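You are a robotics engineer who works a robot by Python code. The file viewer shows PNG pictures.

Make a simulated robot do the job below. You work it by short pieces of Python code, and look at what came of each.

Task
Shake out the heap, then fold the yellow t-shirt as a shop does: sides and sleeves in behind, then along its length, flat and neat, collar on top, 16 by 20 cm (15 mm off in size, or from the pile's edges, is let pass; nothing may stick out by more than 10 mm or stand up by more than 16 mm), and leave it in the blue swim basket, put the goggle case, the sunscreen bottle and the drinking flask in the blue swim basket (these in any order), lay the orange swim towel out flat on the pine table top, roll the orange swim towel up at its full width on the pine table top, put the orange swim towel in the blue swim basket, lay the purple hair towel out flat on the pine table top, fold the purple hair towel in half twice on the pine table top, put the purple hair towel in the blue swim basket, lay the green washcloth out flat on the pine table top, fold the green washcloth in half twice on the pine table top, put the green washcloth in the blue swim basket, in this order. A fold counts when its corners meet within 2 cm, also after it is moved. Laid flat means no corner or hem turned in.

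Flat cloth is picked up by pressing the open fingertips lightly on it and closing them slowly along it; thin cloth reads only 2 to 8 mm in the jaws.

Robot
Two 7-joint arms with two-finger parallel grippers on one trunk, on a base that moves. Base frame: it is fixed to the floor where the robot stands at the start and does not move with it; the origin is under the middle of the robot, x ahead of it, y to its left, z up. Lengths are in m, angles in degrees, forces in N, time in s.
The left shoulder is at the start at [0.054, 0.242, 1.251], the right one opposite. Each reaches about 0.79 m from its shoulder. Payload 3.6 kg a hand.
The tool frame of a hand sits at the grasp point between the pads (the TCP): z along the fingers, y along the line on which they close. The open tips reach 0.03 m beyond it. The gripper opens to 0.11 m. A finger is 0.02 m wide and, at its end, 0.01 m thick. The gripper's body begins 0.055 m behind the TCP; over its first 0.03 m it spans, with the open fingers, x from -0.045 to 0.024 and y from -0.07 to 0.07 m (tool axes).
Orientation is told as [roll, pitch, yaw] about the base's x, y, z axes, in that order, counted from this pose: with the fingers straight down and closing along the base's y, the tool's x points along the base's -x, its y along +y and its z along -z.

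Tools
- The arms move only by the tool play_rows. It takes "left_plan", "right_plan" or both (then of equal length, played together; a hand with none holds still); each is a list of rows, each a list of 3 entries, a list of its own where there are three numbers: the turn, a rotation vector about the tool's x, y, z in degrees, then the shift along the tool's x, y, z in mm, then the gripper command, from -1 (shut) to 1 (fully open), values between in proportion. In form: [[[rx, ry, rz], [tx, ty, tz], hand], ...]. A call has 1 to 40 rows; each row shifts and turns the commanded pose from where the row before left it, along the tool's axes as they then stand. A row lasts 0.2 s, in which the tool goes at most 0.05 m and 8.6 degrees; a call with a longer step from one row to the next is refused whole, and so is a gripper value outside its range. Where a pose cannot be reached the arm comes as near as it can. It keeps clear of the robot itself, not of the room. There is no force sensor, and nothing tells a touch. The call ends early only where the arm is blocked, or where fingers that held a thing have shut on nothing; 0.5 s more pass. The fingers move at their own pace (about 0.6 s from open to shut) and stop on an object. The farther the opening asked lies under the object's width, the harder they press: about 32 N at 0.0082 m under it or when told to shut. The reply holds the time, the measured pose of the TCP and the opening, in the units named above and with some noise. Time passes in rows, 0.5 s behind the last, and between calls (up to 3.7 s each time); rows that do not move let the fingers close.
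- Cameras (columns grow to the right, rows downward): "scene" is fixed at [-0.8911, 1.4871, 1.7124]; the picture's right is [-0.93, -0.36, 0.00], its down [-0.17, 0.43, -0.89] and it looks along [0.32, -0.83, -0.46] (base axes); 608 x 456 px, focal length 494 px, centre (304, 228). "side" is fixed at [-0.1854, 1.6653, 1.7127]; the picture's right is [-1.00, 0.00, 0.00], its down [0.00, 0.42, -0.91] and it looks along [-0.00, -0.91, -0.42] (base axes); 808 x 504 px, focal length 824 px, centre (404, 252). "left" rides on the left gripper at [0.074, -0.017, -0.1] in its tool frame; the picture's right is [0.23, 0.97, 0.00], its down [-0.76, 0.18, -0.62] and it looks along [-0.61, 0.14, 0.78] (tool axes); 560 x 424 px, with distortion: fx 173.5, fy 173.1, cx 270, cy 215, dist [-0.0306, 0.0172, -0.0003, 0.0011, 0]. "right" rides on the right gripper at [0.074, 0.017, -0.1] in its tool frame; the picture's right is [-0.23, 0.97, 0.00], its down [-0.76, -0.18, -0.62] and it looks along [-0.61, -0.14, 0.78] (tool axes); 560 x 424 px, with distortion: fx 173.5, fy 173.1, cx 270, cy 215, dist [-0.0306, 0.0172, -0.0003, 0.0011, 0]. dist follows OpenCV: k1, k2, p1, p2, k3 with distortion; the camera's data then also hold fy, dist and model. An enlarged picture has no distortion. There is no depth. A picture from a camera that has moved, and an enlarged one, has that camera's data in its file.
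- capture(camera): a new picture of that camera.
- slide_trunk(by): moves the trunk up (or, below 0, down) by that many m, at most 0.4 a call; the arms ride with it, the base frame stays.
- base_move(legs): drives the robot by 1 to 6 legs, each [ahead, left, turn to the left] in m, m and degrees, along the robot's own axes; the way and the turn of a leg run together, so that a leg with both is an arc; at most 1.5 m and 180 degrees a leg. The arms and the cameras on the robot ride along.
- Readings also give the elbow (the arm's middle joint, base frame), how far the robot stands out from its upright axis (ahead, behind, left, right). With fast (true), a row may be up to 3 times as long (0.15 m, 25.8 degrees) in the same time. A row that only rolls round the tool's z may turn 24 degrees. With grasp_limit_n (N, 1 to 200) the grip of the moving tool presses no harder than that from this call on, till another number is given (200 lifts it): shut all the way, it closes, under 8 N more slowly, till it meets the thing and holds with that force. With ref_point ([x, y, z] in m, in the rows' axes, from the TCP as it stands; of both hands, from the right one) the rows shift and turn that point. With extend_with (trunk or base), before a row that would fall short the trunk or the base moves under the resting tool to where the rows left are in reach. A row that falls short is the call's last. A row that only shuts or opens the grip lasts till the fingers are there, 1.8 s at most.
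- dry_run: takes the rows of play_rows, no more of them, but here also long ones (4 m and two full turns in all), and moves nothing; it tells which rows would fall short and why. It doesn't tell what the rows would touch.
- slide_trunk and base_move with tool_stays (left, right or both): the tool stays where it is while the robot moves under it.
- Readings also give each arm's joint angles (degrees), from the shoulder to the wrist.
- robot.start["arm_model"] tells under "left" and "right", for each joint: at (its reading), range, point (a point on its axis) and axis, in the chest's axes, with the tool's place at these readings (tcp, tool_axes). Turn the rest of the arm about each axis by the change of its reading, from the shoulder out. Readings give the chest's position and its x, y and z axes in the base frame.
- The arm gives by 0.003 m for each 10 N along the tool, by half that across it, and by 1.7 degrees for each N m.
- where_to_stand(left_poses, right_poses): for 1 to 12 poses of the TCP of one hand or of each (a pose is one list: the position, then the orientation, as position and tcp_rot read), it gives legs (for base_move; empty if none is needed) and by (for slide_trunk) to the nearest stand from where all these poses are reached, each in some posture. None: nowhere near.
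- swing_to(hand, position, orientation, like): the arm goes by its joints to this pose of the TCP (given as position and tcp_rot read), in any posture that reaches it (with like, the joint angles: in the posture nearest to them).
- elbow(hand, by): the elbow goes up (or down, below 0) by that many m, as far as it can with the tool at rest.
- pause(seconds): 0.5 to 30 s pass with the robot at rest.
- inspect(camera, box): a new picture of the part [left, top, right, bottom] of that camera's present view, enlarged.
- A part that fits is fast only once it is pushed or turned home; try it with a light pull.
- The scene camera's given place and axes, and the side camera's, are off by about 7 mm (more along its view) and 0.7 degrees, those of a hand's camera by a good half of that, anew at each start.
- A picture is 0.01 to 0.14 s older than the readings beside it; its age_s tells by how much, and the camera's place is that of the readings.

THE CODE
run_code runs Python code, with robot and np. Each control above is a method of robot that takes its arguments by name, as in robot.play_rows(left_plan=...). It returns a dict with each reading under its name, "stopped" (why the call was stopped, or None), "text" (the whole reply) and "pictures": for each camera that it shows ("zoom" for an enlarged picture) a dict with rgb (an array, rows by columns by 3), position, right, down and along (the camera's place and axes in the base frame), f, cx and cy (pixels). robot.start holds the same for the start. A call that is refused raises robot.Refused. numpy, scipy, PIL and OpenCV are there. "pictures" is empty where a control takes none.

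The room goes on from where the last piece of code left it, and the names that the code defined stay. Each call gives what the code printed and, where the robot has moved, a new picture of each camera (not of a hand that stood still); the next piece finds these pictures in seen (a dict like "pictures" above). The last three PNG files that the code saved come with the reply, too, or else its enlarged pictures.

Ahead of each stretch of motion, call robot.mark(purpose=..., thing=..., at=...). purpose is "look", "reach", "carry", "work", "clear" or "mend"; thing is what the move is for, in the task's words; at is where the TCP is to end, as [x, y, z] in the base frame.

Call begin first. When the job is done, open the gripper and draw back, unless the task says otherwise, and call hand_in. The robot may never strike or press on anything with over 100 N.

Request:
begin()

```text
The code runs in /workdir/runs/start0.
clock: 0.0
left_position: [0.4352, -0.0355, 1.1126]
left_tcp_rot: [0.0, 0.0, 0.6]
left_gripper_width: 0.1102
left_joint angles: [100.1, 5.9, -86.2, 87.7, -124.2, 115.9, -136.0]
left_elbow: [0.3658, 0.2451, 1.2781]
right_position: [0.5779, -0.1088, 0.9183]
right_tcp_rot: [-0.3, 0.2, 0.0]
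right_gripper_width: 0.1102
right_joint angles: [54.2, -7.4, -16.2, 55.1, 54.9, -131.0, 65.6]
right_elbow: [0.304, -0.193, 1.069]
trunk travel left (down, up): [-0.366, 0.397]
robot x, y, heading: [0.0016, -0.0024, -0.1]
stands out: [0.64, 0.3, 0.31, 0.3]
chest position: [0.0351, -0.0001, 1.2526]
chest axes: [[0.9954, 0.0, -0.0954], [0.0, 1.0, 0.0], [0.0954, 0.0, 0.9954]]
at 0 s; pictures: scene, right, left, side
```

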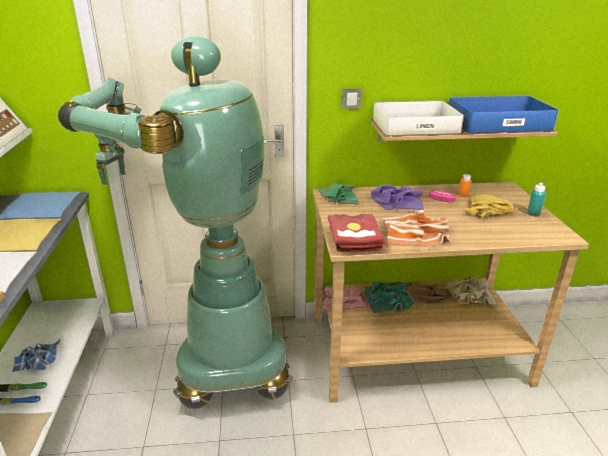

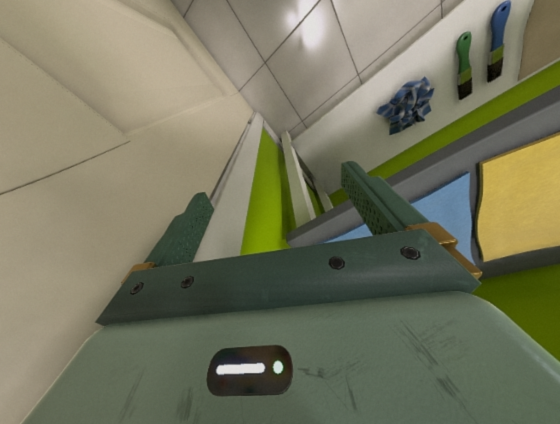

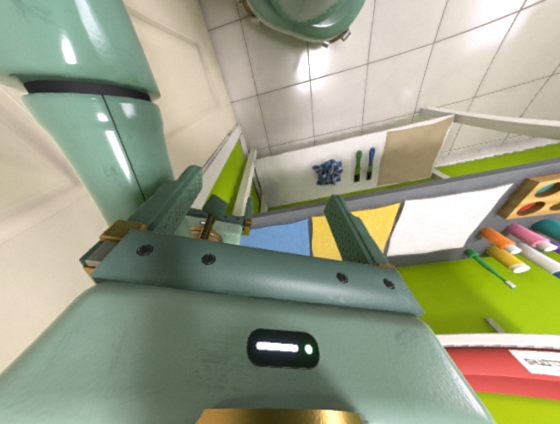

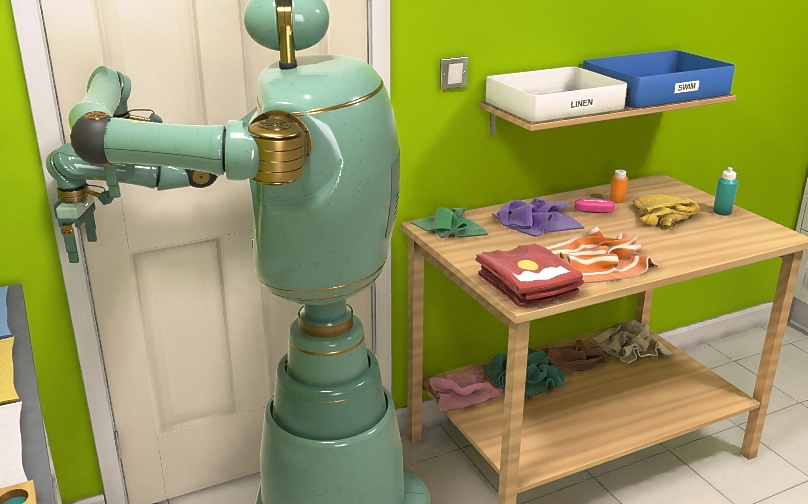

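```python
import json
print(robot.start.keys())
for k,v in robot.start.items():
    if k not in('pictures','text'):
        print(k, v)
for c,p in robot.start['pictures'].items():
    print(c,{k:v for k,v in p.items() if k!='rgb'})
from PIL import Image
r=robot.inspect(camera='side',box=[400,150,808,330])
Image.fromarray(r['pictures']['zoom']['rgb']).save('a.png')
print({k:v for k,v in r['pictures']['zoom'].items() if k!='rgb'}, r['pictures']['zoom']['rgb'].shape)
r=robot.inspect(camera='scene',box=[300,150,600,290])
Image.fromarray(r['pictures']['zoom']['rgb']).save('b.png')
r=robot.inspect(camera='side',box=[460,30,760,150])
Image.fromarray(r['pictures']['zoom']['rgb']).save('c.png')
```

```text
dict_keys(['stopped', 'text', 'clock', 'left_position', 'left_tcp_rot', 'left_gripper_width', 'left_joint angles', 'left_elbow', 'right_position', 'right_tcp_rot', 'right_gripper_width', 'right_joint angles', 'right_elbow', 'trunk travel left (down, up)', 'robot x, y, heading', 'stands out', 'chest position', 'chest axes', 'pictures', 'arm_model'])
stopped None
clock 0.0
left_position [0.4352, -0.0355, 1.1126]
left_tcp_rot [0.0, 0.0, 0.6]
left_gripper_width 0.1102
left_joint angles [100.1, 5.9, -86.2, 87.7, -124.2, 115.9, -136.0]
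left_elbow [0.3658, 0.2451, 1.2781]
right_position [0.5779, -0.1088, 0.9183]
right_tcp_rot [-0.3, 0.2, 0.0]
right_gripper_width 0.1102
right_joint angles [54.2, -7.4, -16.2, 55.1, 54.9, -131.0, 65.6]
right_elbow [0.304, -0.193, 1.069]
trunk travel left (down, up) [-0.366, 0.397]
robot x, y, heading [0.0016, -0.0024, -0.1]
stands out [0.64, 0.3, 0.31, 0.3]
chest position [0.0351, -0.0001, 1.2526]
chest axes [[0.9954, 0.0, -0.0954], [0.0, 1.0, 0.0], [0.0954, 0.0, 0.9954]]
arm_model {'left': {'at': [100.12, 5.91, -86.18, 87.66, -124.2, 115.92, -135.98], 'range': [[-66.0, 170.0], [-23.0, 147.0], [-147.0, 147.0], [2.0, 144.0], [-164.0, 164.0], [-164.0, 164.0], [-172.0, 172.0]], 'point': [[0.0193, 0.1737, 0.0002], [0.0193, 0.2417, 0.0002], [0.1109, 0.2514, 0.0166], [0.3274, 0.2449, 0.0573], [0.3677, 0.1581, 0.0707], [0.393, -0.0353, 0.0885], [0.3983, -0.0353, 0.0337]], 'axis': [[0.0, -1.0, 0.0], [-0.1762, 0.0, 0.9844], [-0.9791, -0.103, -0.1753], [0.1825, -0.0663, -0.981], [-0.1293, 0.9874, -0.0908], [0.5445, 0.6288, 0.5551], [-0.0964, 0.0003, 0.9953]], 'slides': [False, False, False, False, False, False, False], 'tcp': [0.4113, -0.0353, -0.1006], 'tool_axes': [[-0.9953, -0.01, -0.0964], [-0.01, 1.0, -0.0012], [0.0964, -0.0003, -0.9953]]}, 'right': {'at': [54.16, -7.44, -16.2, 55.1, 54.93, -130.97, 65.65], 'range': [[-66.0, 170.0], [-23.0, 147.0], [-147.0, 147.0], [2.0, 144.0], [-164.0, 164.0], [-164.0, 164.0], [-172.0, 172.0]], 'point': [[0.0193, -0.1736, 0.0002], [0.0193, -0.2417, 0.0002], [0.0945, -0.2296, -0.0541], [0.2857, -0.1932, -0.1574], [0.3787, -0.167, -0.1548], [0.5543, -0.108, -0.0913], [0.5594, -0.1083, -0.1461]], 'axis': [[0.0, -1.0, 0.0], [-0.585, 0.0, -0.811], [0.8042, 0.1295, -0.5801], [0.2641, -0.9522, 0.1535], [0.8968, 0.301, 0.3242], [0.8315, -0.3601, -0.423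], [0.0925, -0.0057, -0.9957]], 'slides': [False, False, False, False, False, False, False], 'tcp': [0.5719, -0.1091, -0.2805], 'tool_axes': [[-0.9957, 0.0003, -0.0925], [0.0008, 1.0, -0.0056], [0.0925, -0.0057, -0.9957]]}}
scene {'position': array([-0.8911,  1.4871,  1.7124]), 'right': array([-0.934 , -0.3572,  0.    ]), 'down': array([-0.1656,  0.4331, -0.886 ]), 'along': array([ 0.3165, -0.8275, -0.4637]), 'f': 494.2, 'cx': 304.0, 'cy': 228.0, 'age_s': 0.093}
right {'position': array([ 0.505 , -0.0914,  1.0188]), 'right': array([ 0.2285,  0.9736, -0.0068]), 'down': array([ 0.7642, -0.175 ,  0.6209]), 'along': array([ 0.6033, -0.1471, -0.784 ]), 'f': 173.5, 'cx': 270.0, 'cy': 215.0, 'fy': 173.1, 'dist': array([-0.0306,  0.0172, -0.0003,  0.0011,  0.    ]), 'model': 'radial', 'age_s': 0.032}
left {'position': array([ 0.3626, -0.0532,  1.2129]), 'right': array([-2.357e-01,  9.718e-01, -6.000e-04]), 'down': array([0.7603, 0.1848, 0.6228]), 'along': array([ 0.6054,  0.1463, -0.7824]), 'f': 173.5, 'cx': 270.0, 'cy': 215.0, 'fy': 173.1, 'dist': array([-0.0306,  0.0172, -0.0003,  0.0011,  0.    ]), 'model': 'radial', 'age_s': 0.02}
side {'position': array([-0.1854,  1.6653,  1.7127]), 'right': array([-1.e+00,  2.e-04,  0.e+00]), 'down': array([ 1.000e-04,  4.232e-01, -9.060e-01]), 'along': array([-2.000e-04, -9.060e-01, -4.232e-01]), 'f': 824.4, 'cx': 404.0, 'cy': 252.0, 'age_s': 0.039}
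{'position': array([-0.1854,  1.6653,  1.7127]), 'right': array([-1.e+00,  2.e-04,  0.e+00]), 'down': array([ 1.000e-04,  4.232e-01, -9.060e-01]), 'along': array([-2.000e-04, -9.060e-01, -4.232e-01]), 'f': 1632.6, 'cx': 7.9, 'cy': 275.8, 'age_s': 0.039} (504, 808, 3)
at 0 s; pictures: a.png, b.png, c.png
```

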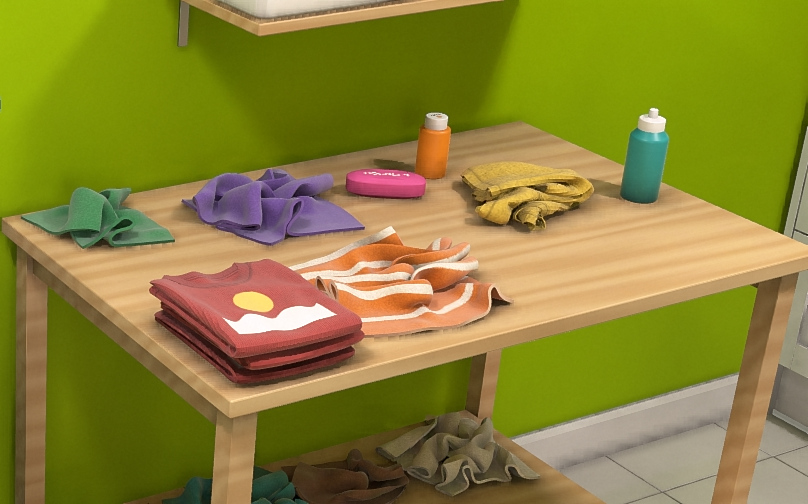

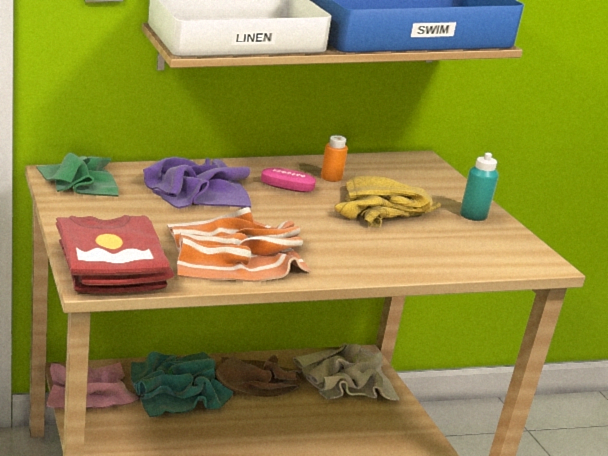

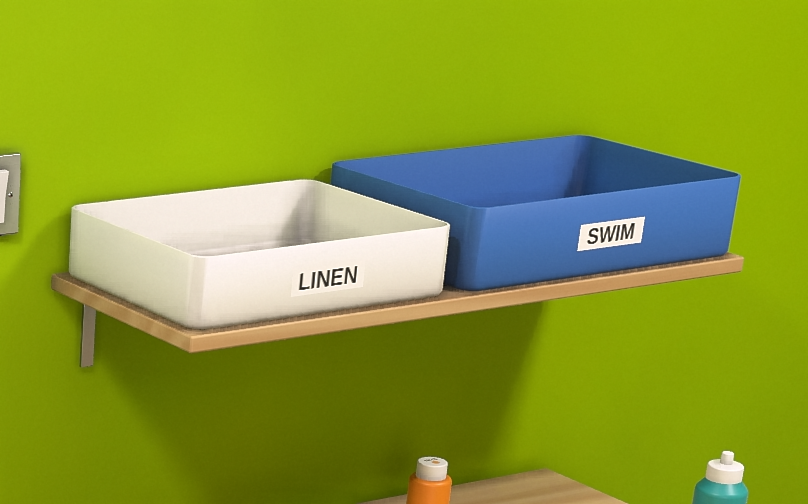

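```python
import numpy as np, cv2
from PIL import Image, ImageDraw
from scipy.spatial.transform import Rotation as Rot
np.set_printoptions(precision=4,suppress=True,linewidth=150)
def ray(p,u,v):
    if 'dist' in p and p.get('dist') is not None:
        K=np.array([[p['f'],0,p['cx']],[0,p.get('fy',p['f']),p['cy']],[0,0,1]])
        x,y=cv2.undistortPoints(np.array([[[u,v]]],float),K,np.array(p['dist'])).ravel()
    else:
        x=(u-p['cx'])/p['f']; y=(v-p['cy'])/p['f']
    d=np.array(p['along'])+x*np.array(p['right'])+y*np.array(p['down'])
    return np.array(p['position']),d/np.linalg.norm(d)
def onz(p,u,v,z):
    o,d=ray(p,u,v); return o+d*(z-o[2])/d[2]
def proj(p,X):
    X=np.atleast_2d(X)-np.array(p['position'])
    c=np.stack([X@np.array(p['right']),X@np.array(p['down']),X@np.array(p['along'])],1)
    x=c[:,0]/c[:,2];y=c[:,1]/c[:,2]
    if p.get('dist') is not None:
        k1,k2,p1,p2,k3=p['dist']; r2=x*x+y*y; k=1+k1*r2+k2*r2*r2+k3*r2**3
        x,y=x*k+2*p1*x*y+p2*(r2+2*x*x), y*k+p1*(r2+2*y*y)+2*p2*x*y
    return np.stack([p['cx']+p['f']*x,p['cy']+p.get('fy',p['f'])*y],1)
def tri(*obs):
    A=np.zeros((3,3));b=np.zeros(3);R=[]
    for p,u,v in obs:
        o,d=ray(p,u,v);M=np.eye(3)-np.outer(d,d);A+=M;b+=M@o;R.append((o,M))
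    X=np.linalg.solve(A,b)
    return X,[round(float(np.linalg.norm(M@(X-o))),4) for o,M in R]
def zoom(cam,box,name=None):
    p=robot.inspect(camera=cam,box=[int(x) for x in box])['pictures']['zoom']
    if name: Image.fromarray(p['rgb']).save(name)
    return p
A=zoom('side',[400,150,808,330]);B=zoom('scene',[300,150,600,290]);C=zoom('side',[460,30,760,150]);D=zoom('scene',[360,80,570,150],'d.png')
for n,a,b in [('FL',(229,403),(62,297)),('BL',(2,217),(25,166)),('BR',(521,121),(434,151)),('flask top',(654,110),(488,154)),('sun top',(436,117),(338,138)),('sunprint',(253,301),(110,241))]:
    print(n,tri((A,*a),(B,*b)))
```

```text
FL (array([-0.4369,  0.0356,  0.8019]), [0.0096, 0.0096])
BL (array([-0.1769, -0.4866,  0.8075]), [0.0066, 0.0066])
BR (array([-1.0468, -0.9312,  0.7976]), [0.01, 0.01])
flask top (array([-1.1244, -0.5894,  0.9349]), [0.0087, 0.0087])
sun top (array([-0.8339, -0.6806,  0.8932]), [0.0099, 0.0099])
sunprint (array([-0.4812, -0.1101,  0.8556]), [0.0053, 0.0053])
at 0 s; pictures: d.png
```

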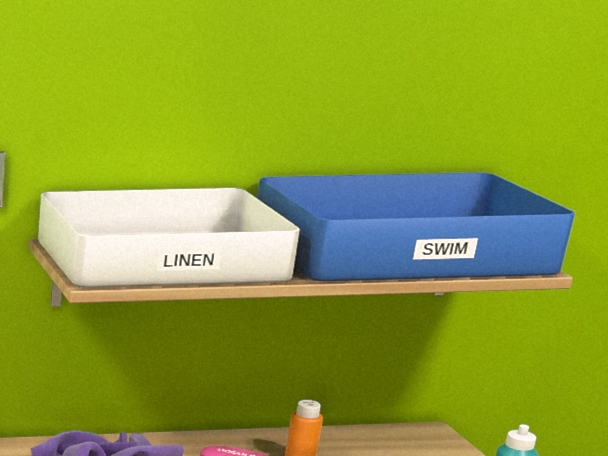

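```python
for n,a,b in [('shelf FL',(190,338),(69,291)),('shelf FR',(743,257),(572,277)),('shelf BL',(52,275),(30,242)),('swim FR',(739,175),(573,212)),('swim BR',(584,135),(488,173)),('swim BL',(333,164),(260,179)),('swim FL',(478,208),(325,219)),('swim label',(611,234),(445,249)),('linen label',(328,278),(189,260)),('linen FR',(448,225),(298,229))]:
    print(n,tri((C,*a),(D,*b)))
Y1=zoom('side',[620,180,720,240],'a.png')
Y2=zoom('scene',[455,183,525,228],'b.png')
Y3=zoom('side',[465,220,665,320],'c.png')
```

```text
shelf FL (array([-0.5097, -0.3884,  1.1204]), [0.0085, 0.0085])
shelf FR (array([-1.1536, -0.7089,  1.1181]), [0.0096, 0.0096])
shelf BL (array([-0.3976, -0.6185,  1.1196]), [0.0072, 0.0072])
swim FR (array([-1.1355, -0.7117,  1.2067]), [0.0101, 0.0101])
swim BR (array([-1.0295, -0.9108,  1.2095]), [0.0103, 0.0103])
swim BL (array([-0.7103, -0.7541,  1.2087]), [0.0095, 0.0095])
swim FL (array([-0.8184, -0.5615,  1.205 ]), [0.009, 0.009])
swim label (array([-0.9791, -0.6283,  1.1622]), [0.0089, 0.0089])
linen label (array([-0.6543, -0.4722,  1.1561]), [0.0082, 0.0082])
linen FR (array([-0.786 , -0.5465,  1.1917]), [0.0093, 0.0093])
at 0 s; pictures: a.png, b.png, c.png
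```

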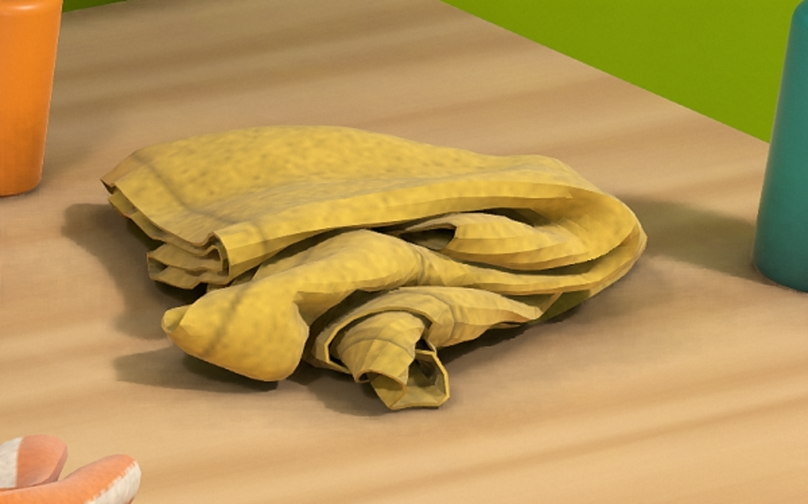

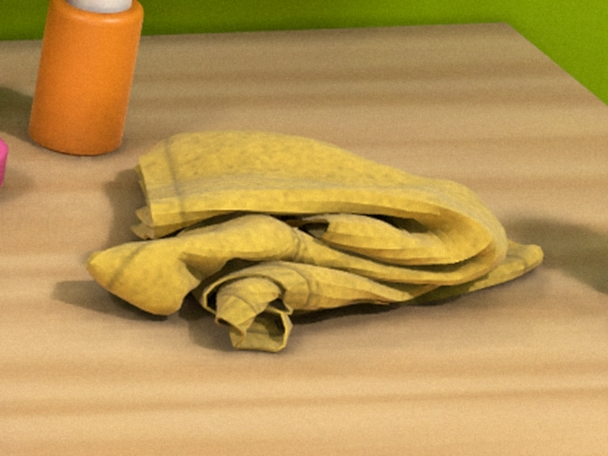

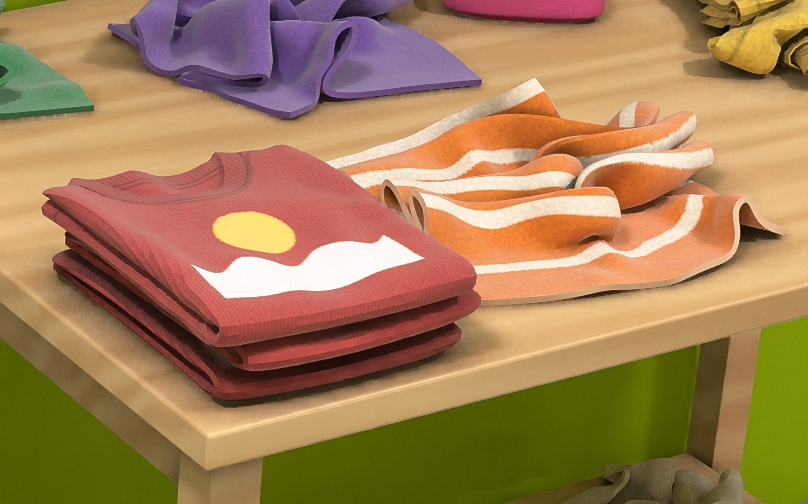

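```python
H=np.radians(-63.2)
FW=np.array([np.cos(H),np.sin(H),0]);LF=np.array([-np.sin(H),np.cos(H),0]);UP=np.array([0,0,1.])
RT=np.stack([FW,LF,UP],1)
O=np.array([-0.4369,0.0356,0])-0.49*LF
def W(t): return O+np.asarray(t,float)@RT.T
def T(w): return (np.asarray(w,float)-O)@RT
for n,w in dict(FL=[-0.4369,0.0356,0.80],BL=[-0.1769,-0.4866,0.8],BR=[-1.0468,-0.9312,0.8],flask=[-1.1244,-0.5894,0.9349],sun=[-0.8339,-0.6806,0.8932],shFL=[-0.5097,-0.3884,1.12],shFR=[-1.1536,-0.7089,1.1181],shBL=[-0.3976,-0.6185,1.1196],swFR=[-1.1355,-0.7117,1.2067],swBR=[-1.0295,-0.9108,1.2095],swBL=[-0.7103,-0.7541,1.2087],swFL=[-0.8184,-0.5615,1.205],robot=[0,0,0],scene=[-0.8911,1.4871,1.7],side=[-0.1854,1.6653,1.7]).items(): print(n,T(w))
ZT=0.80
def topdown(p,z=None,xr=(-0.05,0.65),yr=(-0.55,0.55),s=1000,name=None,grid=0.05,marks=None):
    z=ZT if z is None else z
    h=int(round((xr[1]-xr[0])*s));w=int(round((yr[1]-yr[0])*s))
    X,Y=np.meshgrid(xr[1]-(np.arange(h)+.5)/s,yr[1]-(np.arange(w)+.5)/s,indexing='ij')
    P=W(np.stack([X.ravel(),Y.ravel(),np.full(X.size,z)],1))
    uv=proj(p,P).astype(np.float32)
    bad=((P-np.array(p['position']))@np.array(p['along']))<0.01
    uv[bad]=-100
    im=cv2.remap(np.ascontiguousarray(p['rgb']),uv[:,0].reshape(h,w)-0.5,uv[:,1].reshape(h,w)-0.5,cv2.INTER_CUBIC)
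    if grid:
        ov=im.copy()
        for x in np.arange(np.ceil(xr[0]/grid-1e-6)*grid,xr[1]+1e-6,grid):
            r=int(round((xr[1]-x)*s));cv2.line(ov,(0,r),(w,r),(0,0,0),1)
        for y in np.arange(np.ceil(yr[0]/grid-1e-6)*grid,yr[1]+1e-6,grid):
            c=int(round((yr[1]-y)*s));cv2.line(ov,(c,0),(c,h),(0,0,0),1)
        im=cv2.addWeighted(im,0.75,ov,0.25,0)
        for x in np.arange(np.ceil(xr[0]/grid-1e-6)*grid,xr[1]+1e-6,grid):
            r=int(round((xr[1]-x)*s));cv2.putText(im,'%.2f'%x,(1,r-2),0,0.38,(255,255,255),3);cv2.putText(im,'%.2f'%x,(1,r-2),0,0.38,(0,0,0),1)
        for y in np.arange(np.ceil(yr[0]/grid-1e-6)*grid,yr[1]+1e-6,grid):
            c=int(round((yr[1]-y)*s));cv2.putText(im,'%.2f'%y,(c-16,h-4),0,0.38,(255,255,255),3);cv2.putText(im,'%.2f'%y,(c-16,h-4),0,0.38,(0,0,0),1)
    if marks is not None:
        for m in marks:
            cv2.drawMarker(im,(int((yr[1]-m[1])*s),int((xr[1]-m[0])*s)),(255,0,0),cv2.MARKER_CROSS,12,1)
    if name: Image.fromarray(im).save(name)
    return im
topdown(A,name='a.png');topdown(B,name='b.png')
print(robot.where_to_stand(left_poses=[list(W([0.2,0.1,0.81]))+[0,0,-63]],right_poses=[list(W([0.2,-0.3,0.81]))+[0,0,-63]]))
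```

```text
FL [0.   0.49 0.8 ]
BL [0.5833 0.4866 0.8   ]
BR [ 0.588  -0.4903  0.8   ]
flask [ 0.2479 -0.4055  0.9349]
sun [ 0.4603 -0.1873  0.8932]
shFL [0.3456 0.2338 1.12  ]
shFR [ 0.3414 -0.4854  1.1181]
shBL [0.6016 0.2302 1.1196]
swFR [ 0.352  -0.4705  1.2067]
swBR [ 0.5776 -0.4657  1.2095]
swBL [ 0.5816 -0.1101  1.2087]
swFL [ 0.361  -0.1197  1.205 ]
robot [0.2288 0.8639 0.    ]
scene [-1.5004  0.739   1.7   ]
side [-1.3413  1.4493  1.7   ]
{'stopped': None, 'text': 'legs: [[-0.9, 0.075, 0.0], [0.0, 0.0, -60.0]]\nby: -0.1', 'legs': [[-0.9, 0.075, 0.0], [0.0, 0.0, -60.0]], 'by': -0.1, 'pictures': {}}
at 0 s; pictures: scene, side, a.png, b.png
```

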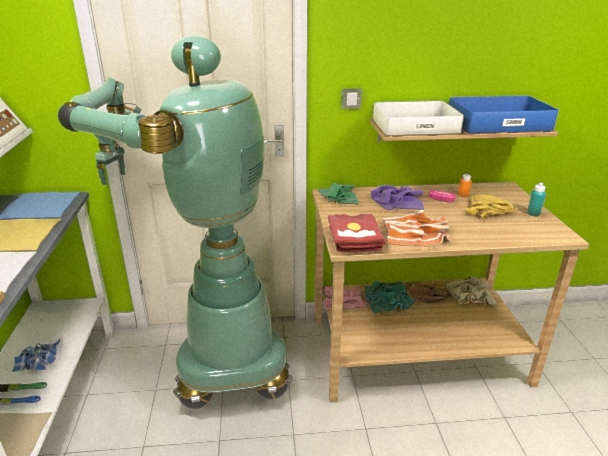

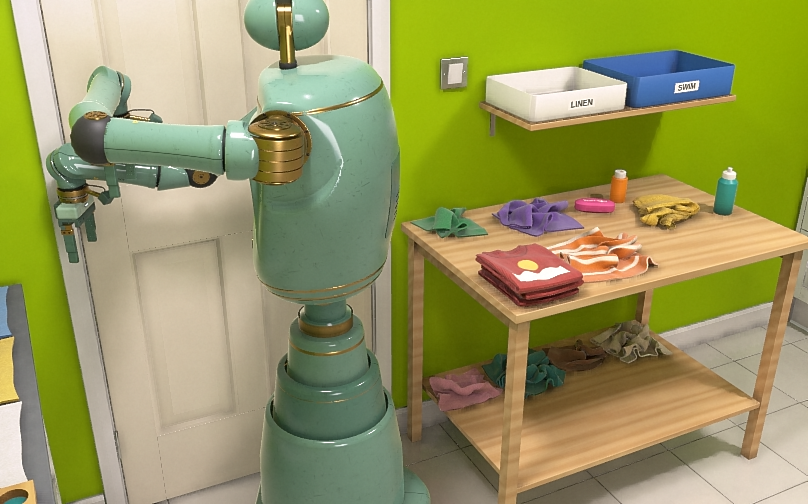

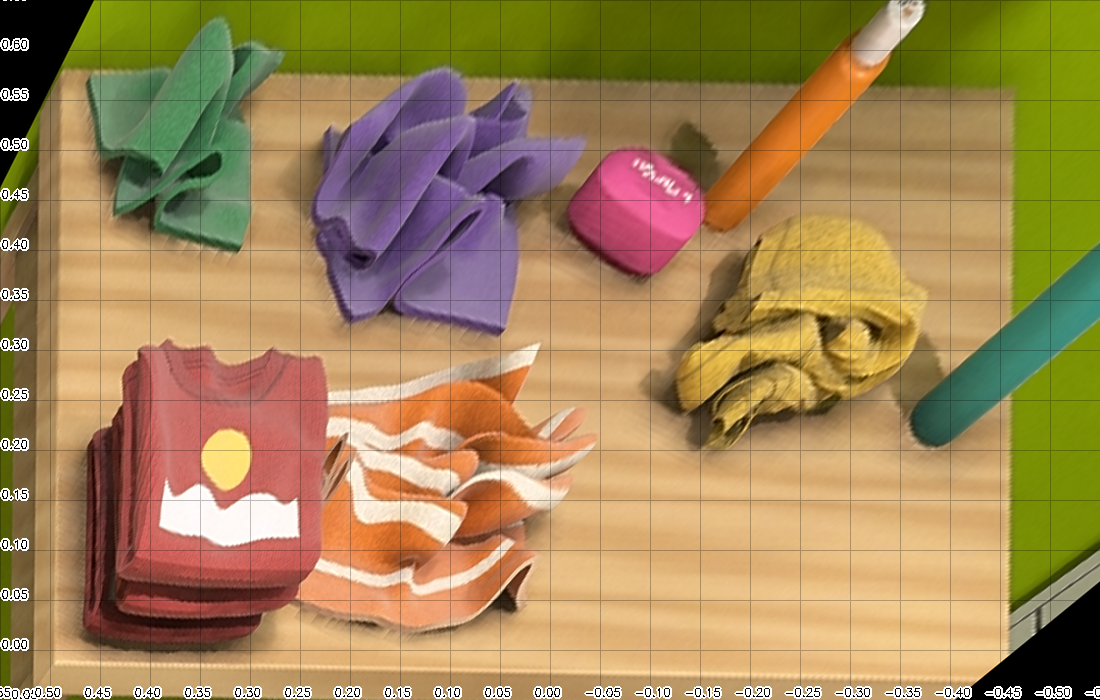

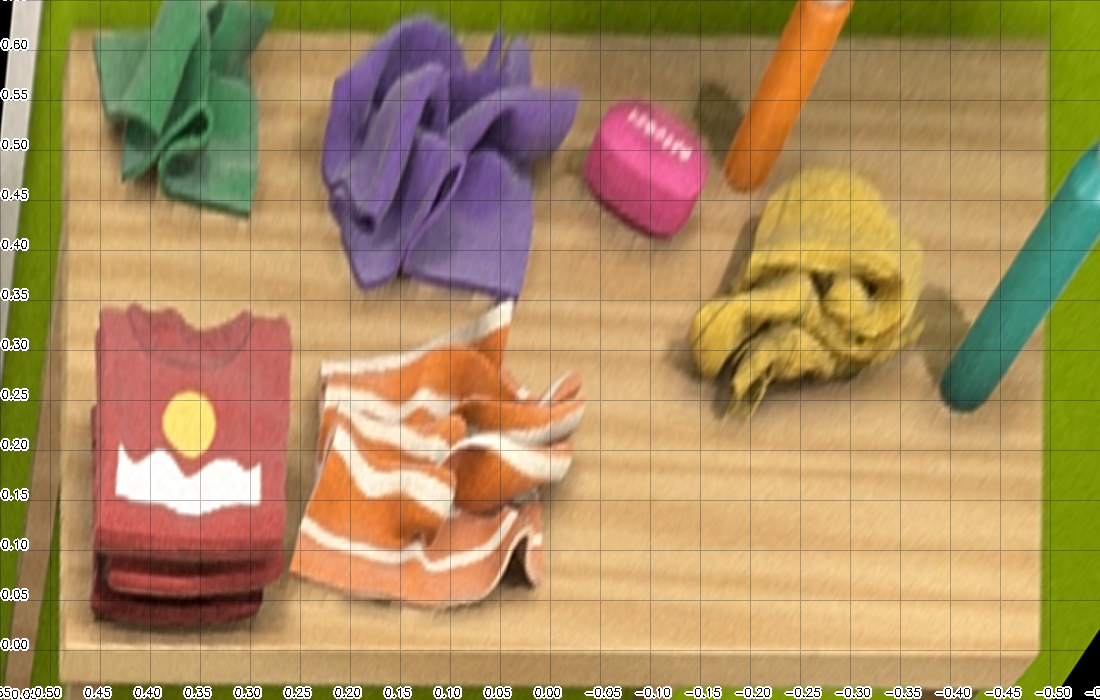

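```python
HD=np.degrees(H)
R0=np.diag([-1.,1.,-1.])
def R_from_rpy(rpy): return Rot.from_euler('xyz',rpy,degrees=True).as_matrix()@R0
def rpy_from_R(R): return Rot.from_matrix(R@R0.T).as_euler('xyz',degrees=True)
def RW(yaw=0,pitch=0,roll=0,spin=0):
    # table frame: pitch>0 -> fingers lean forward (tips ahead); yaw about z; spin about tool z
    return RT@Rot.from_euler('z',yaw,degrees=True).as_matrix()@Rot.from_euler('y',-pitch,degrees=True).as_matrix()@Rot.from_euler('x',roll,degrees=True).as_matrix()@R0@Rot.from_euler('z',spin,degrees=True).as_matrix()
def pose(t,**k): return [float(x) for x in W(t)]+[float(x) for x in rpy_from_R(RW(**k))]
def stand(l=None,r=None):
    kw={}
    if l: kw['left_poses']=l
    if r: kw['right_poses']=r
    res=robot.where_to_stand(**kw)
    x,y,h=ST['robot x, y, heading']
    if res.get('legs') is None: return res['text']
    for a,b,c in res['legs']:
        hh=np.radians(h);x+=a*np.cos(hh)-b*np.sin(hh);y+=a*np.sin(hh)+b*np.cos(hh);h+=c
    return T([x,y,0])[:2],h-HD,res['by'],res['legs']
ST=dict(robot.start)
print(RW(pitch=45)[:,2]@RT)
for p in (0,30,45,60):
    print(p,stand(r=[pose([0.47,-0.29,1.17],pitch=p)]))
    print(p,'2',stand(r=[pose([0.47,-0.35,1.17],pitch=p),pose([0.47,-0.35,1.42],pitch=p)],l=[pose([0.47,-0.2,1.17],pitch=p),pose([0.47,-0.2,1.42],pitch=p)]))
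print(stand(l=[pose([0.05,-0.1,0.83]),pose([0.35,-0.1,0.83])],r=[pose([0.05,-0.4,0.83]),pose([0.35,-0.4,0.83])]))
zoom('scene',[150,300,330,420],'a.png');zoom('side',[608,130,808,504],'b.png');zoom('scene',[130,20,330,260],'c.png')
```

```text
[ 0.7071 -0.     -0.7071]
0 (array([-0.2105, -0.1729]), np.float64(63.1), 0.0, [[-1.125, -0.075, 0.0]])
0 2 legs: None
by: None
30 (array([-0.2095, -0.0052]), np.float64(63.1), 0.0, [[-0.975, 0.0, 0.0]])
30 2 legs: None
by: None
45 (array([-0.2424,  0.0956]), np.float64(63.1), 0.0, [[-0.9, 0.075, 0.0]])
45 2 legs: None
by: None
60 (array([-0.2085,  0.1625]), np.float64(63.1), 0.0, [[-0.825, 0.075, 0.0]])
60 2 legs: None
by: None
(array([-0.2444, -0.2398]), np.float64(3.1000000000000014), -0.1, [[-1.2, -0.075, 0.0], [0.0, 0.0, -60.0]])
at 0 s; pictures: scene, side, a.png, b.png, c.png
```

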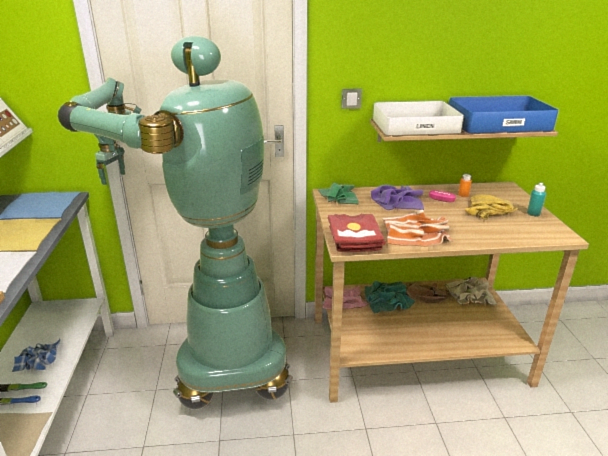

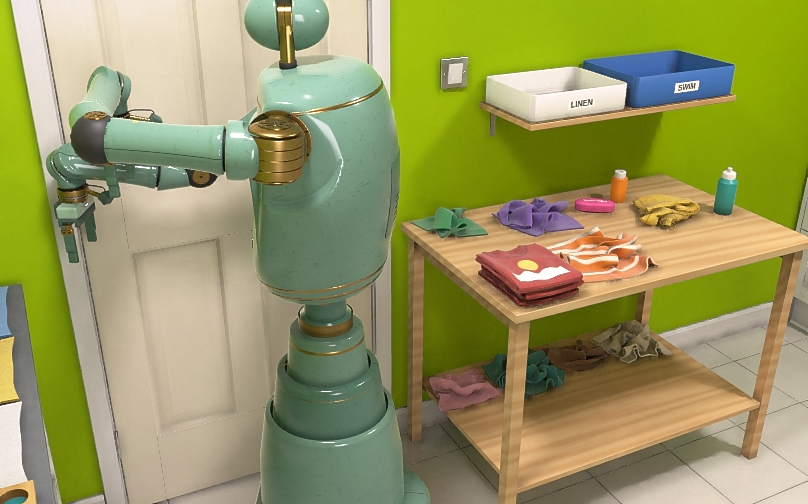

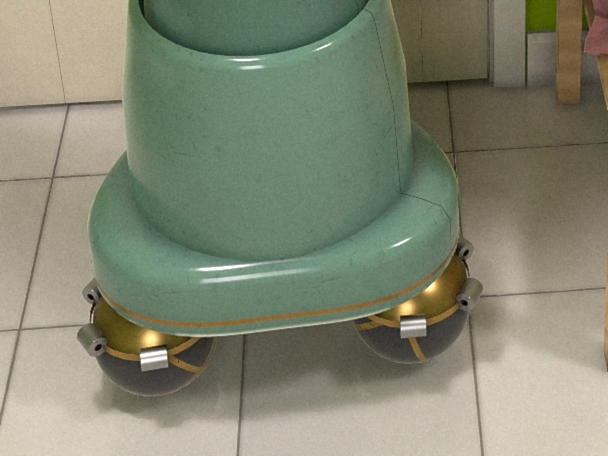

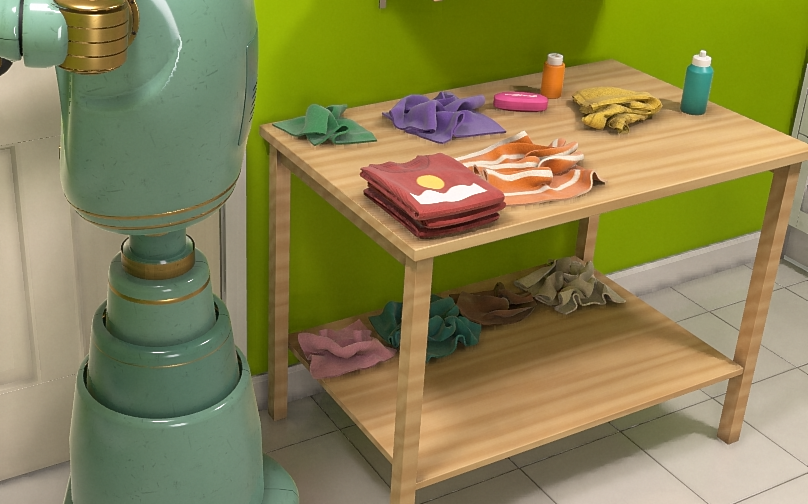

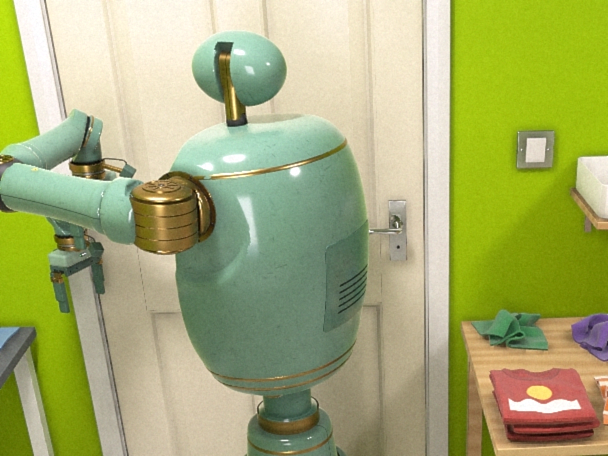

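```python
Bz=zoom('scene',[150,300,330,420])
print('ball',onz(Bz,155,340,0.07),onz(Bz,413,310,0.07), 'skirt',[onz(Bz,u,v,0.17) for u,v in [(90,230),(100,290),(150,325),(115,170)]])
S0=robot.start['pictures']['side'];Sc0=robot.start['pictures']['scene']
for u,v in [(255,200),(253,240),(260,285),(300,303),(399,150),(392,250)]:
    o,d=ray(S0,u,v);print((u,v),o+d*(0-o[1])/d[1])
AM=robot.start['arm_model']
def fk(side,q):
    m=AM[side];R=np.eye(3);t=np.zeros(3);pts=[];axs=[]
    for i in range(7):
        a=np.array(m['axis'][i]);a=a/np.linalg.norm(a);p=np.array(m['point'][i])
        pts.append(R@p+t);axs.append(R@a)
        Ri=Rot.from_rotvec(a*np.radians(q[i]-m['at'][i])).as_matrix()
        t=t+R@(p-Ri@p);R=R@Ri
    TA=Rot.from_matrix(np.array(m['tool_axes']).T).as_matrix()
    return R@np.array(m['tcp'])+t,R@TA,np.array(pts),np.array(axs)
def chest(st=None):
    st=st or ST
    return np.array(st['chest position']),np.array(st['chest axes']).T
cp,cR=chest()
for s in('left','right'):
    p,R,pts,ax=fk(s,ST[s+'_joint angles']);print(cp+cR@p,rpy_from_R(cR@R),cp+cR@pts[3])
    p,R,pts,ax=fk(s,[0]*7);print(p,R,pts,ax,sep='\n')
```

```text
ball [0.1151 0.1802 0.07  ] [-0.1755  0.0132  0.07  ] skirt [array([0.2365, 0.1255, 0.17  ]), array([0.1632, 0.2129, 0.17  ]), array([0.0726, 0.241 , 0.17  ]), array([0.2716, 0.0125, 0.17  ])]
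(255, 200) [0.1369 0.     1.0591]
(253, 240) [0.1486 0.     0.9642]
(260, 285) [0.1414 0.     0.8521]
(300, 303) [0.053  0.     0.8056]
(399, 150) [-0.1752  0.      1.1721]
(392, 250) [-0.159   0.      0.9397]
[ 0.4347 -0.0355  1.113 ] [-0.0034 -0.0508  0.4968] [0.3665 0.2447 1.2783]
[ 0.0198  0.2418 -0.7898]
[[-1.      0.0001  0.0005]
 [ 0.0001  1.      0.0001]
 [-0.0005  0.0001 -1.    ]]
[[ 0.0193  0.1737  0.0002]
 [ 0.0193  0.2417  0.0002]
 [ 0.0194  0.2418 -0.0934]
 [ 0.0487  0.2417 -0.3118]
 [ 0.0196  0.2418 -0.4039]
 [ 0.0197  0.2418 -0.5998]
 [ 0.0197  0.2418 -0.6549]]
[[ 0.     -1.      0.    ]
 [ 1.      0.      0.0005]
 [-0.0005 -0.      1.    ]
 [ 0.     -1.      0.0001]
 [-0.0006  0.0001  1.    ]
 [-0.0004 -0.8659  0.5001]
 [-0.0005 -0.0001  1.    ]]
[ 0.5779 -0.1098  0.9191] [-0.4028  0.1291  0.011 ] [ 0.3046 -0.1935  1.0688]
[ 0.0198 -0.2417 -0.7897]
[[-1.     -0.0001  0.0005]
 [-0.0001  1.      0.0001]
 [-0.0005  0.0001 -1.    ]]
[[ 0.0193 -0.1736  0.0002]
 [ 0.0193 -0.2417  0.0002]
 [ 0.0193 -0.2417 -0.0933]
 [ 0.0487 -0.2417 -0.3117]
 [ 0.0195 -0.2417 -0.4039]
 [ 0.0196 -0.2416 -0.5997]
 [ 0.0197 -0.2416 -0.6547]]
[[ 0.     -1.      0.    ]
 [-1.      0.     -0.0006]
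 [ 0.0006  0.     -1.    ]
 [ 0.     -1.     -0.    ]
 [ 0.0007  0.     -1.    ]
 [ 0.0004 -0.8659 -0.5002]
 [ 0.0005  0.0001 -1.    ]]
at 0 s; pictures: 027_zoom.png
```

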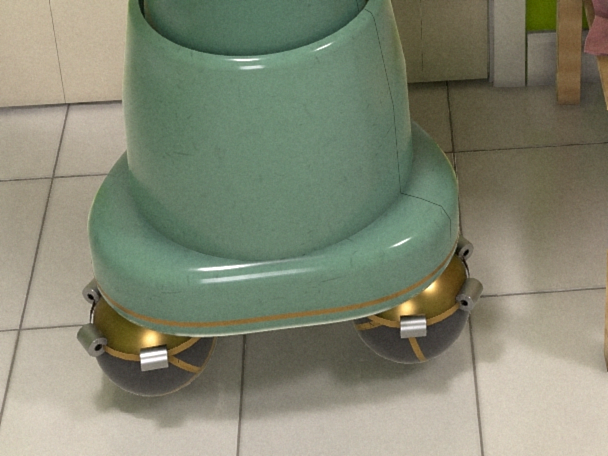

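```python
from scipy.optimize import least_squares
LIM=np.array(AM['left']['range'])
def ik(side,p,R,q0,w=0.02,qn=None):
    qn=np.array(q0 if qn is None else qn,float)
    def f(q):
        pp,RR,_,_=fk(side,q)
        return np.r_[(pp-p)*1000,np.degrees(Rot.from_matrix(RR@R.T).as_rotvec())*3,w*(q-qn)]
    r=least_squares(f,np.clip(q0,LIM[:,0]+2.1,LIM[:,1]-2.1),bounds=(LIM[:,0]+2,LIM[:,1]-2),max_nfev=80)
    return r.x,np.linalg.norm(r.fun[:3]),np.linalg.norm(r.fun[3:6])/3
cp,cR=chest()
def Rrob(yaw=0,pitch=0,roll=0,spin=0): return RT.T@RW(yaw,pitch,roll,spin)
for side,sg in(('left',1),('right',-1)):
  for br in ([30,30,-20,80,20,-110,30],[30,30,-20,80,-70,110,-70]):
    for k in (dict(),dict(yaw=-90*sg),dict(yaw=90*sg),dict(pitch=45),dict(pitch=45,spin=90*sg),dict(pitch=45,spin=-90*sg)):
        for P in ([0.42,0.2*sg,1.05],[0.42,0.15*sg,0.83]):
            q,e,er=ik(side,cR.T@(np.array(P)-cp),cR.T@Rrob(**k),br)
            print(side,k,P,q.round(0),round(e,1),round(er,1),(cp+cR@fk(side,q)[2][3]).round(2))
  break
print(T(onz(Sc0,88,192,0.8)),T(onz(Sc0,0,305,0.8)))
```

```text
left {} [0.42, 0.2, 1.05] [  77.   46.  -70.  116.  127. -127.  112.] 0.0 0.0 [0.28 0.45 1.19]
left {} [0.42, 0.15, 0.83] [  16.  -17.   -0.   97.   34. -136.   49.] 0.0 0.0 [0.14 0.15 0.96]
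left {'yaw': -90} [0.42, 0.2, 1.05] [  71.   44.  -62.  116.  129. -136.   27.] 0.0 0.0 [0.28 0.44 1.16]
left {'yaw': -90} [0.42, 0.15, 0.83] [  26.   16.  -35.   97.   73. -132.   -5.] 0.0 0.0 [0.18 0.31 0.97]
left {'yaw': 90} [0.42, 0.2, 1.05] [  23.  -21.   -1.  126.   40. -162.  144.] 41.6 22.6 [0.17 0.13 0.98]
left {'yaw': 90} [0.42, 0.15, 0.83] [  16.  -21.    4.   97.   27. -134.  133.] 0.0 0.0 [0.14 0.13 0.97]
left {'pitch': 45} [0.42, 0.2, 1.05] [  14.   -6.   -8.  142.   40. -136.   51.] 5.4 1.1 [0.13 0.2  0.95]
left {'pitch': 45} [0.42, 0.15, 0.83] [ -1.  15. -31. 113.   4. -74.  59.] 0.0 0.0 [0.04 0.31 0.95]
left {'pitch': 45, 'spin': 90} [0.42, 0.2, 1.05] [  34.   40.  -39.  142.   65. -128.   11.] 5.4 1.1 [0.19 0.43 1.04]
left {'pitch': 45, 'spin': 90} [0.42, 0.15, 0.83] [ 20.  34. -60. 113.  12. -83.   3.] 0.0 0.0 [0.14 0.4  0.99]
left {'pitch': 45, 'spin': -90} [0.42, 0.2, 1.05] [  12.  -21.   -2.  142.   28. -129.  120.] 5.4 1.1 [0.12 0.13 0.97]
left {'pitch': 45, 'spin': -90} [0.42, 0.15, 0.83] [-12. -21.  -2. 113.   1. -59.  98.] 0.0 0.0 [-0.    0.13  0.96]
left {} [0.42, 0.2, 1.05] [  85.   48.  -79.  116. -135.  118. -152.] 0.0 0.0 [0.28 0.45 1.21]
left {} [0.42, 0.15, 0.83] [  62.   34.  -88.   97. -148.   92. -142.] 0.0 0.0 [0.28 0.39 1.1 ]
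left {'yaw': -90} [0.42, 0.2, 1.05] [  66.   42.  -55.  116. -162.  145.   97.] 0.0 0.0 [0.28 0.43 1.14]
left {'yaw': -90} [0.42, 0.15, 0.83] [  49.   32.  -70.   97. -162.  105.  116.] 0.0 0.0 [0.25 0.38 1.05]
left {'yaw': 90} [0.42, 0.2, 1.05] [  77.   46.  -70.  116. -144.  127.  -69.] 0.0 0.0 [0.28 0.45 1.19]
left {'yaw': 90} [0.42, 0.15, 0.83] [  50.   32.  -72.   97. -160.  103.  -62.] 0.0 0.0 [0.26 0.39 1.06]
left {'pitch': 45} [0.42, 0.2, 1.05] [  12.  -21.   -2.  142.   27. -129.   30.] 5.5 1.0 [0.12 0.13 0.97]
left {'pitch': 45} [0.42, 0.15, 0.83] [  19.   34.  -59.  113.  144.   83. -135.] 0.0 0.0 [0.13 0.4  0.99]
left {'pitch': 45, 'spin': 90} [0.42, 0.2, 1.05] [ -61.  131.   52.  141. -162.   83.  170.] 6.9 5.6 [0.26 0.46 1.32]
left {'pitch': 45, 'spin': 90} [0.42, 0.15, 0.83] [-11. -14.  -7. 113.   0. -62. -72.] 0.0 0.0 [-0.    0.16  0.95]
left {'pitch': 45, 'spin': -90} [0.42, 0.2, 1.05] [ 132.   36. -145.  142. -162.   73.   11.] 5.1 4.1 [0.28 0.41 1.39]
left {'pitch': 45, 'spin': -90} [0.42, 0.15, 0.83] [ -16.  -21.    8.  108. -162.   39. -145.] 18.8 18.6 [-0.02  0.13  0.97]
[0.6931 1.5178 0.8   ] [-0.1776  1.5407  0.8   ]
at 0 s; pictures: none, as the robot has not moved
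```

```python
def rv(a,t): return Rot.from_rotvec(np.asarray(a,float)*t).as_matrix()
def sp1(w,u,v):
    up=u-w*(w@u);vp=v-w*(w@v);return np.arctan2(w@np.cross(up,vp),up@vp)
def sp2(w1,w2,u,v):
    c=w1@w2;a=(c*(w2@u)-w1@v)/(c*c-1);b=(c*(w1@v)-w2@u)/(c*c-1);x=np.cross(w1,w2)
    g=(u@u-a*a-b*b-2*a*b*c)/(x@x)
    if g<0: return []
    out=[]
    for s in(1,-1):
        z=a*w1+b*w2+s*np.sqrt(g)*x
        out.append((sp1(w1,z,v),sp1(w2,u,z)))
    return out
def three(w,R):
    out=[]
    for t1,t2 in sp2(w[0],w[1],w[2],R@w[2]):
        M=(rv(w[0],t1)@rv(w[1],t2)).T@R
        u=np.cross(w[2],[0.3,0.5,0.1]);u/=np.linalg.norm(u)
        out.append((t1,t2,sp1(w[2],u,M@u)))
    return out
Z0={s:fk(s,[0]*7) for s in('left','right')}
def aik(side,p,R,sw):
    # p,R in chest frame; sw: elbow swivel, 0 = down, 90 = outward
    p0,Rz,pts,ax=Z0[side];sg=1 if side=='left' else -1
    S=pts[1];E=pts[3];W0=pts[5];Wt=p-R[:,2]*0.19
    d=np.linalg.norm(Wt-S);a=np.linalg.norm(E-S);b=np.linalg.norm(W0-E)
    c=(d*d-a*a-b*b)/(2*a*b)
    if abs(c)>1: return []
    off=np.arccos((E-S)@(W0-E)/a/b);q4=np.arccos(c)+off
    W1=E+rv(ax[3],q4)@(W0-E)
    n0=(W1-S)/np.linalg.norm(W1-S);e0=(E-S)-n0*(n0@(E-S));e0/=np.linalg.norm(e0)
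    n=(Wt-S)/d;dn=np.array([-0.3,0,-1.]);dn=dn-n*(n@dn);dn/=np.linalg.norm(dn);ou=np.cross(n,dn)*sg
    e=np.cos(np.radians(sw))*dn+np.sin(np.radians(sw))*ou
    Rs=np.stack([n,e,np.cross(n,e)],1)@np.stack([n0,e0,np.cross(n0,e0)],1).T
    Rw=(Rs@rv(ax[3],q4)).T@R@Rz.T
    out=[]
    for s in three(ax[:3],Rs):
        for w in three(ax[4:],Rw):
            q=np.degrees(np.r_[s,q4,w])
            if (q>=LIM[:,0]).all() and (q<=LIM[:,1]).all(): out.append(q)
    return out
def margin(q): return np.minimum(q-LIM[:,0],LIM[:,1]-q).min()
cp,cR=chest()
for k in (dict(),dict(yaw=-90),dict(yaw=90),dict(pitch=40),dict(pitch=40,spin=90)):
    for P in ([0.42,0.2,1.05],[0.42,0.15,0.83]):
        print(k,P)
        for sw in (20,50,80,110):
            print('  ',sw,[(q.round(0),round(margin(q))) for q in aik('left',cR.T@(np.array(P)-cp),cR.T@Rrob(**k),sw)])
```

```text
{} [0.42, 0.2, 1.05]
   20 []
   50 []
   80 [(array([  79.,   47.,  -72.,  116.,  126., -125.,  110.]), 28), (array([  79.,   47.,  -72.,  116., -141.,  125., -157.]), 15)]
   110 [(array([ 114.,   45., -115.,  116.,  123.,  -88.,   93.]), 28), (array([ 114.,   45., -115.,  116., -109.,   88., -139.]), 28), (array([-66., 135.,  65., 116., 123., -88.,  93.]), 0), (array([ -66.,  135.,   65.,  116., -109.,   88., -139.]), 0)]
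{} [0.42, 0.15, 0.83]
   20 [(array([  21.,    7.,  -24.,   97.,   66., -138.,   79.]), 26), (array([ 21.,   7., -24.,  97., 141., 138., 153.]), 19)]
   50 [(array([  34.,   24.,  -49.,   97.,   79., -121.,   89.]), 43)]
   80 [(array([ 56.,  34., -81.,  97.,  86., -97.,  93.]), 47), (array([  56.,   34.,  -81.,   97., -153.,   97., -146.]), 11)]
   110 [(array([  82.,   31., -115.,   97.,   92.,  -71.,   93.]), 32), (array([  82.,   31., -115.,   97., -128.,   71., -126.]), 32)]
{'yaw': -90} [0.42, 0.2, 1.05]
   20 []
   50 []
   80 [(array([  79.,   47.,  -72.,  116.,  126., -125.,   20.]), 28), (array([  79.,   47.,  -72.,  116., -141.,  125.,  113.]), 23)]
   110 [(array([ 114.,   45., -115.,  116.,  123.,  -88.,    3.]), 28), (array([ 114.,   45., -115.,  116., -109.,   88.,  131.]), 28), (array([-66., 135.,  65., 116., 123., -88.,   3.]), 0), (array([ -66.,  135.,   65.,  116., -109.,   88.,  131.]), 0)]
{'yaw': -90} [0.42, 0.15, 0.83]
   20 [(array([  21.,    7.,  -24.,   97.,   66., -138.,  -11.]), 26), (array([ 21.,   7., -24.,  97., 140., 138.,  63.]), 24)]
   50 [(array([  34.,   24.,  -49.,   97.,   79., -121.,   -1.]), 43)]
   80 [(array([ 56.,  34., -81.,  97.,  86., -97.,   3.]), 47), (array([  56.,   34.,  -81.,   97., -153.,   97.,  124.]), 11)]
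   110 [(array([  82.,   31., -115.,   97.,   92.,  -71.,    3.]), 32), (array([  82.,   31., -115.,   97., -128.,   71.,  144.]), 28)]
{'yaw': 90} [0.42, 0.2, 1.05]
   20 []
   50 []
   80 [(array([  79.,   47.,  -72.,  116.,  126., -125., -160.]), 12), (array([  79.,   47.,  -72.,  116., -141.,  125.,  -67.]), 23)]
   110 [(array([ 114.,   45., -115.,  116., -109.,   88.,  -49.]), 28), (array([ -66.,  135.,   65.,  116., -109.,   88.,  -49.]), 0)]
{'yaw': 90} [0.42, 0.15, 0.83]
   20 [(array([  21.,    7.,  -24.,   97.,   66., -138.,  169.]), 3), (array([  21.,    7.,  -24.,   97.,  141.,  138., -117.]), 23)]
   50 []
   80 [(array([  56.,   34.,  -81.,   97., -153.,   97.,  -56.]), 11)]
   110 [(array([  82.,   31., -115.,   97., -128.,   71.,  -36.]), 32)]
{'pitch': 40} [0.42, 0.2, 1.05]
   20 [(array([  20.,   13.,  -17.,  142.,   67., -151.,   85.]), 2), (array([ 20.,  13., -17., 142., 122., 151., 139.]), 2)]
   50 [(array([  33.,   37.,  -35.,  142.,   74., -136.,  104.]), 2)]
   80 [(array([  64.,   54.,  -70.,  142.,   72., -114.,  116.]), 2)]
   110 [(array([ 110.,   52., -120.,  142.,   66.,  -90.,  128.]), 2)]
{'pitch': 40} [0.42, 0.15, 0.83]
   20 [(array([ -0.,  12., -28., 113.,  10., -80.,  56.]), 31), (array([  -0.,   12.,  -28.,  113.,  144.,   80., -170.]), 2)]
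   50 [(array([ 16.,  31., -52., 113.,  18., -86.,  85.]), 31), (array([  16.,   31.,  -52.,  113.,  148.,   86., -145.]), 16)]
   80 [(array([ 44.,  40., -86., 113.,  26., -88., 112.]), 31), (array([  44.,   40.,  -86.,  113.,  155.,   88., -119.]), 9)]
   110 [(array([  73.,   34., -122.,  113.,   33.,  -85.,  138.]), 25), (array([  73.,   34., -122.,  113.,  163.,   85.,  -91.]), 1)]
{'pitch': 40, 'spin': 90} [0.42, 0.2, 1.05]
   20 [(array([  20.,   13.,  -17.,  142.,   67., -151.,   -5.]), 2), (array([ 20.,  13., -17., 142., 122., 151.,  49.]), 2)]
   50 [(array([  33.,   37.,  -35.,  142.,   74., -136.,   14.]), 2), (array([ 33.,  37., -35., 142., 151., 136.,  91.]), 2)]
   80 [(array([  64.,   54.,  -70.,  142.,   72., -114.,   26.]), 2)]
   110 [(array([ 110.,   52., -120.,  142.,   66.,  -90.,   38.]), 2)]
{'pitch': 40, 'spin': 90} [0.42, 0.15, 0.83]
   20 [(array([ -0.,  12., -28., 113.,  10., -80., -34.]), 31), (array([ -0.,  12., -28., 113., 144.,  80., 100.]), 20)]
   50 [(array([ 16.,  31., -52., 113.,  18., -86.,  -5.]), 31), (array([ 16.,  31., -52., 113., 148.,  86., 125.]), 16)]
   80 [(array([ 44.,  40., -86., 113.,  26., -88.,  22.]), 31), (array([ 44.,  40., -86., 113., 155.,  88., 151.]), 9)]
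   110 [(array([  73.,   34., -122.,  113.,   33.,  -85.,   48.]), 25)]
at 0 s; pictures: none, as the robot has not moved
```

```python
def upd(r):
    global ST
    for k,v in r.items():
        if k not in('pictures','text'): ST[k]=v
    if r.get('stopped'): print('STOPPED:',r['stopped'])
    return r
def basepose():
    x,y,h=ST['robot x, y, heading'];t=T([x,y,0]);return np.array([t[0],t[1],h-HD])
def leg_to(frm,to):
    d=np.array(to[:2])-np.array(frm[:2]);h=np.radians(frm[2]);th=np.radians(to[2]-frm[2])
    b=np.array([[np.cos(h),np.sin(h)],[-np.sin(h),np.cos(h)]])@d
    if abs(th)>1e-3:
        V=np.array([[np.sin(th),-(1-np.cos(th))],[1-np.cos(th),np.sin(th)]])/th;b=np.linalg.solve(V,b)
    return [float(b[0]),float(b[1]),float(np.degrees(th))]
def show():
    print('t',ST['clock'],'base',basepose(),'chest',T(ST['chest position']),'pitch',round(np.degrees(np.arcsin(ST['chest axes'][2][0])),1),ST['trunk travel left (down, up)'])
    for s in('left','right'):
        R=RT.T@R_from_rpy(ST[s+'_tcp_rot'])
        print(s,T(ST[s+'_position']),'z',R[:,2].round(2),'y',R[:,1].round(2),'w',ST[s+'_gripper_width'],'q',np.round(ST[s+'_joint angles']),'elb',T(ST[s+'_elbow']).round(2))
robot.mark(purpose='reach',thing='yellow t-shirt',at=[float(x) for x in W([0.15,-0.05,1.03])])
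b=basepose()
r=upd(robot.base_move(legs=[leg_to(b,[-0.37,0.86,b[2]])]));print(r['text']);show()
```

```text
clock: 4.5
left_position: [0.1602, 0.5034, 1.1128]
left_tcp_rot: [0.0, 0.0, 0.3]
left_gripper_width: 0.1102
left_joint angles: [100.2, 5.9, -86.2, 87.6, -124.1, 115.9, -136.0]
left_elbow: [0.0921, 0.784, 1.2791]
right_position: [0.3023, 0.429, 0.9185]
right_tcp_rot: [-0.3, 0.2, -0.3]
right_gripper_width: 0.1102
right_joint angles: [54.2, -7.5, -16.2, 55.0, 54.9, -131.0, 65.6]
right_elbow: [0.0279, 0.3459, 1.0689]
trunk travel left (down, up): [-0.366, 0.397]
robot x, y, heading: [-0.2734, 0.5424, -0.5]
stands out: [0.64, 0.32, 0.31, 0.3]
chest position: [-0.2407, 0.5407, 1.2524]
chest axes: [[0.9954, -0.0045, -0.0952], [0.0045, 1.0, -0.0003], [0.0952, -0.0002, 0.9955]]
t 4.5 base [-0.3786  0.8644 62.7   ] chest [-0.3624  0.8929  1.2524] pitch 5.5 [-0.366, 0.397]
left [-0.1483  1.2339  1.1128] z [ 0.  0. -1.] y [-0.89  0.45  0.  ] w 0.1102 q [ 100.    6.  -86.   88. -124.  116. -136.] elb [-0.43  1.3   1.28]
right [-0.0179  1.3272  0.9185] z [ 0.   -0.01 -1.  ] y [-0.89  0.46 -0.01] w 0.1102 q [  54.   -8.  -16.   55.   55. -131.   66.] elb [-0.07  1.04  1.07]
at 5 s; pictures: scene, right, left, side
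```

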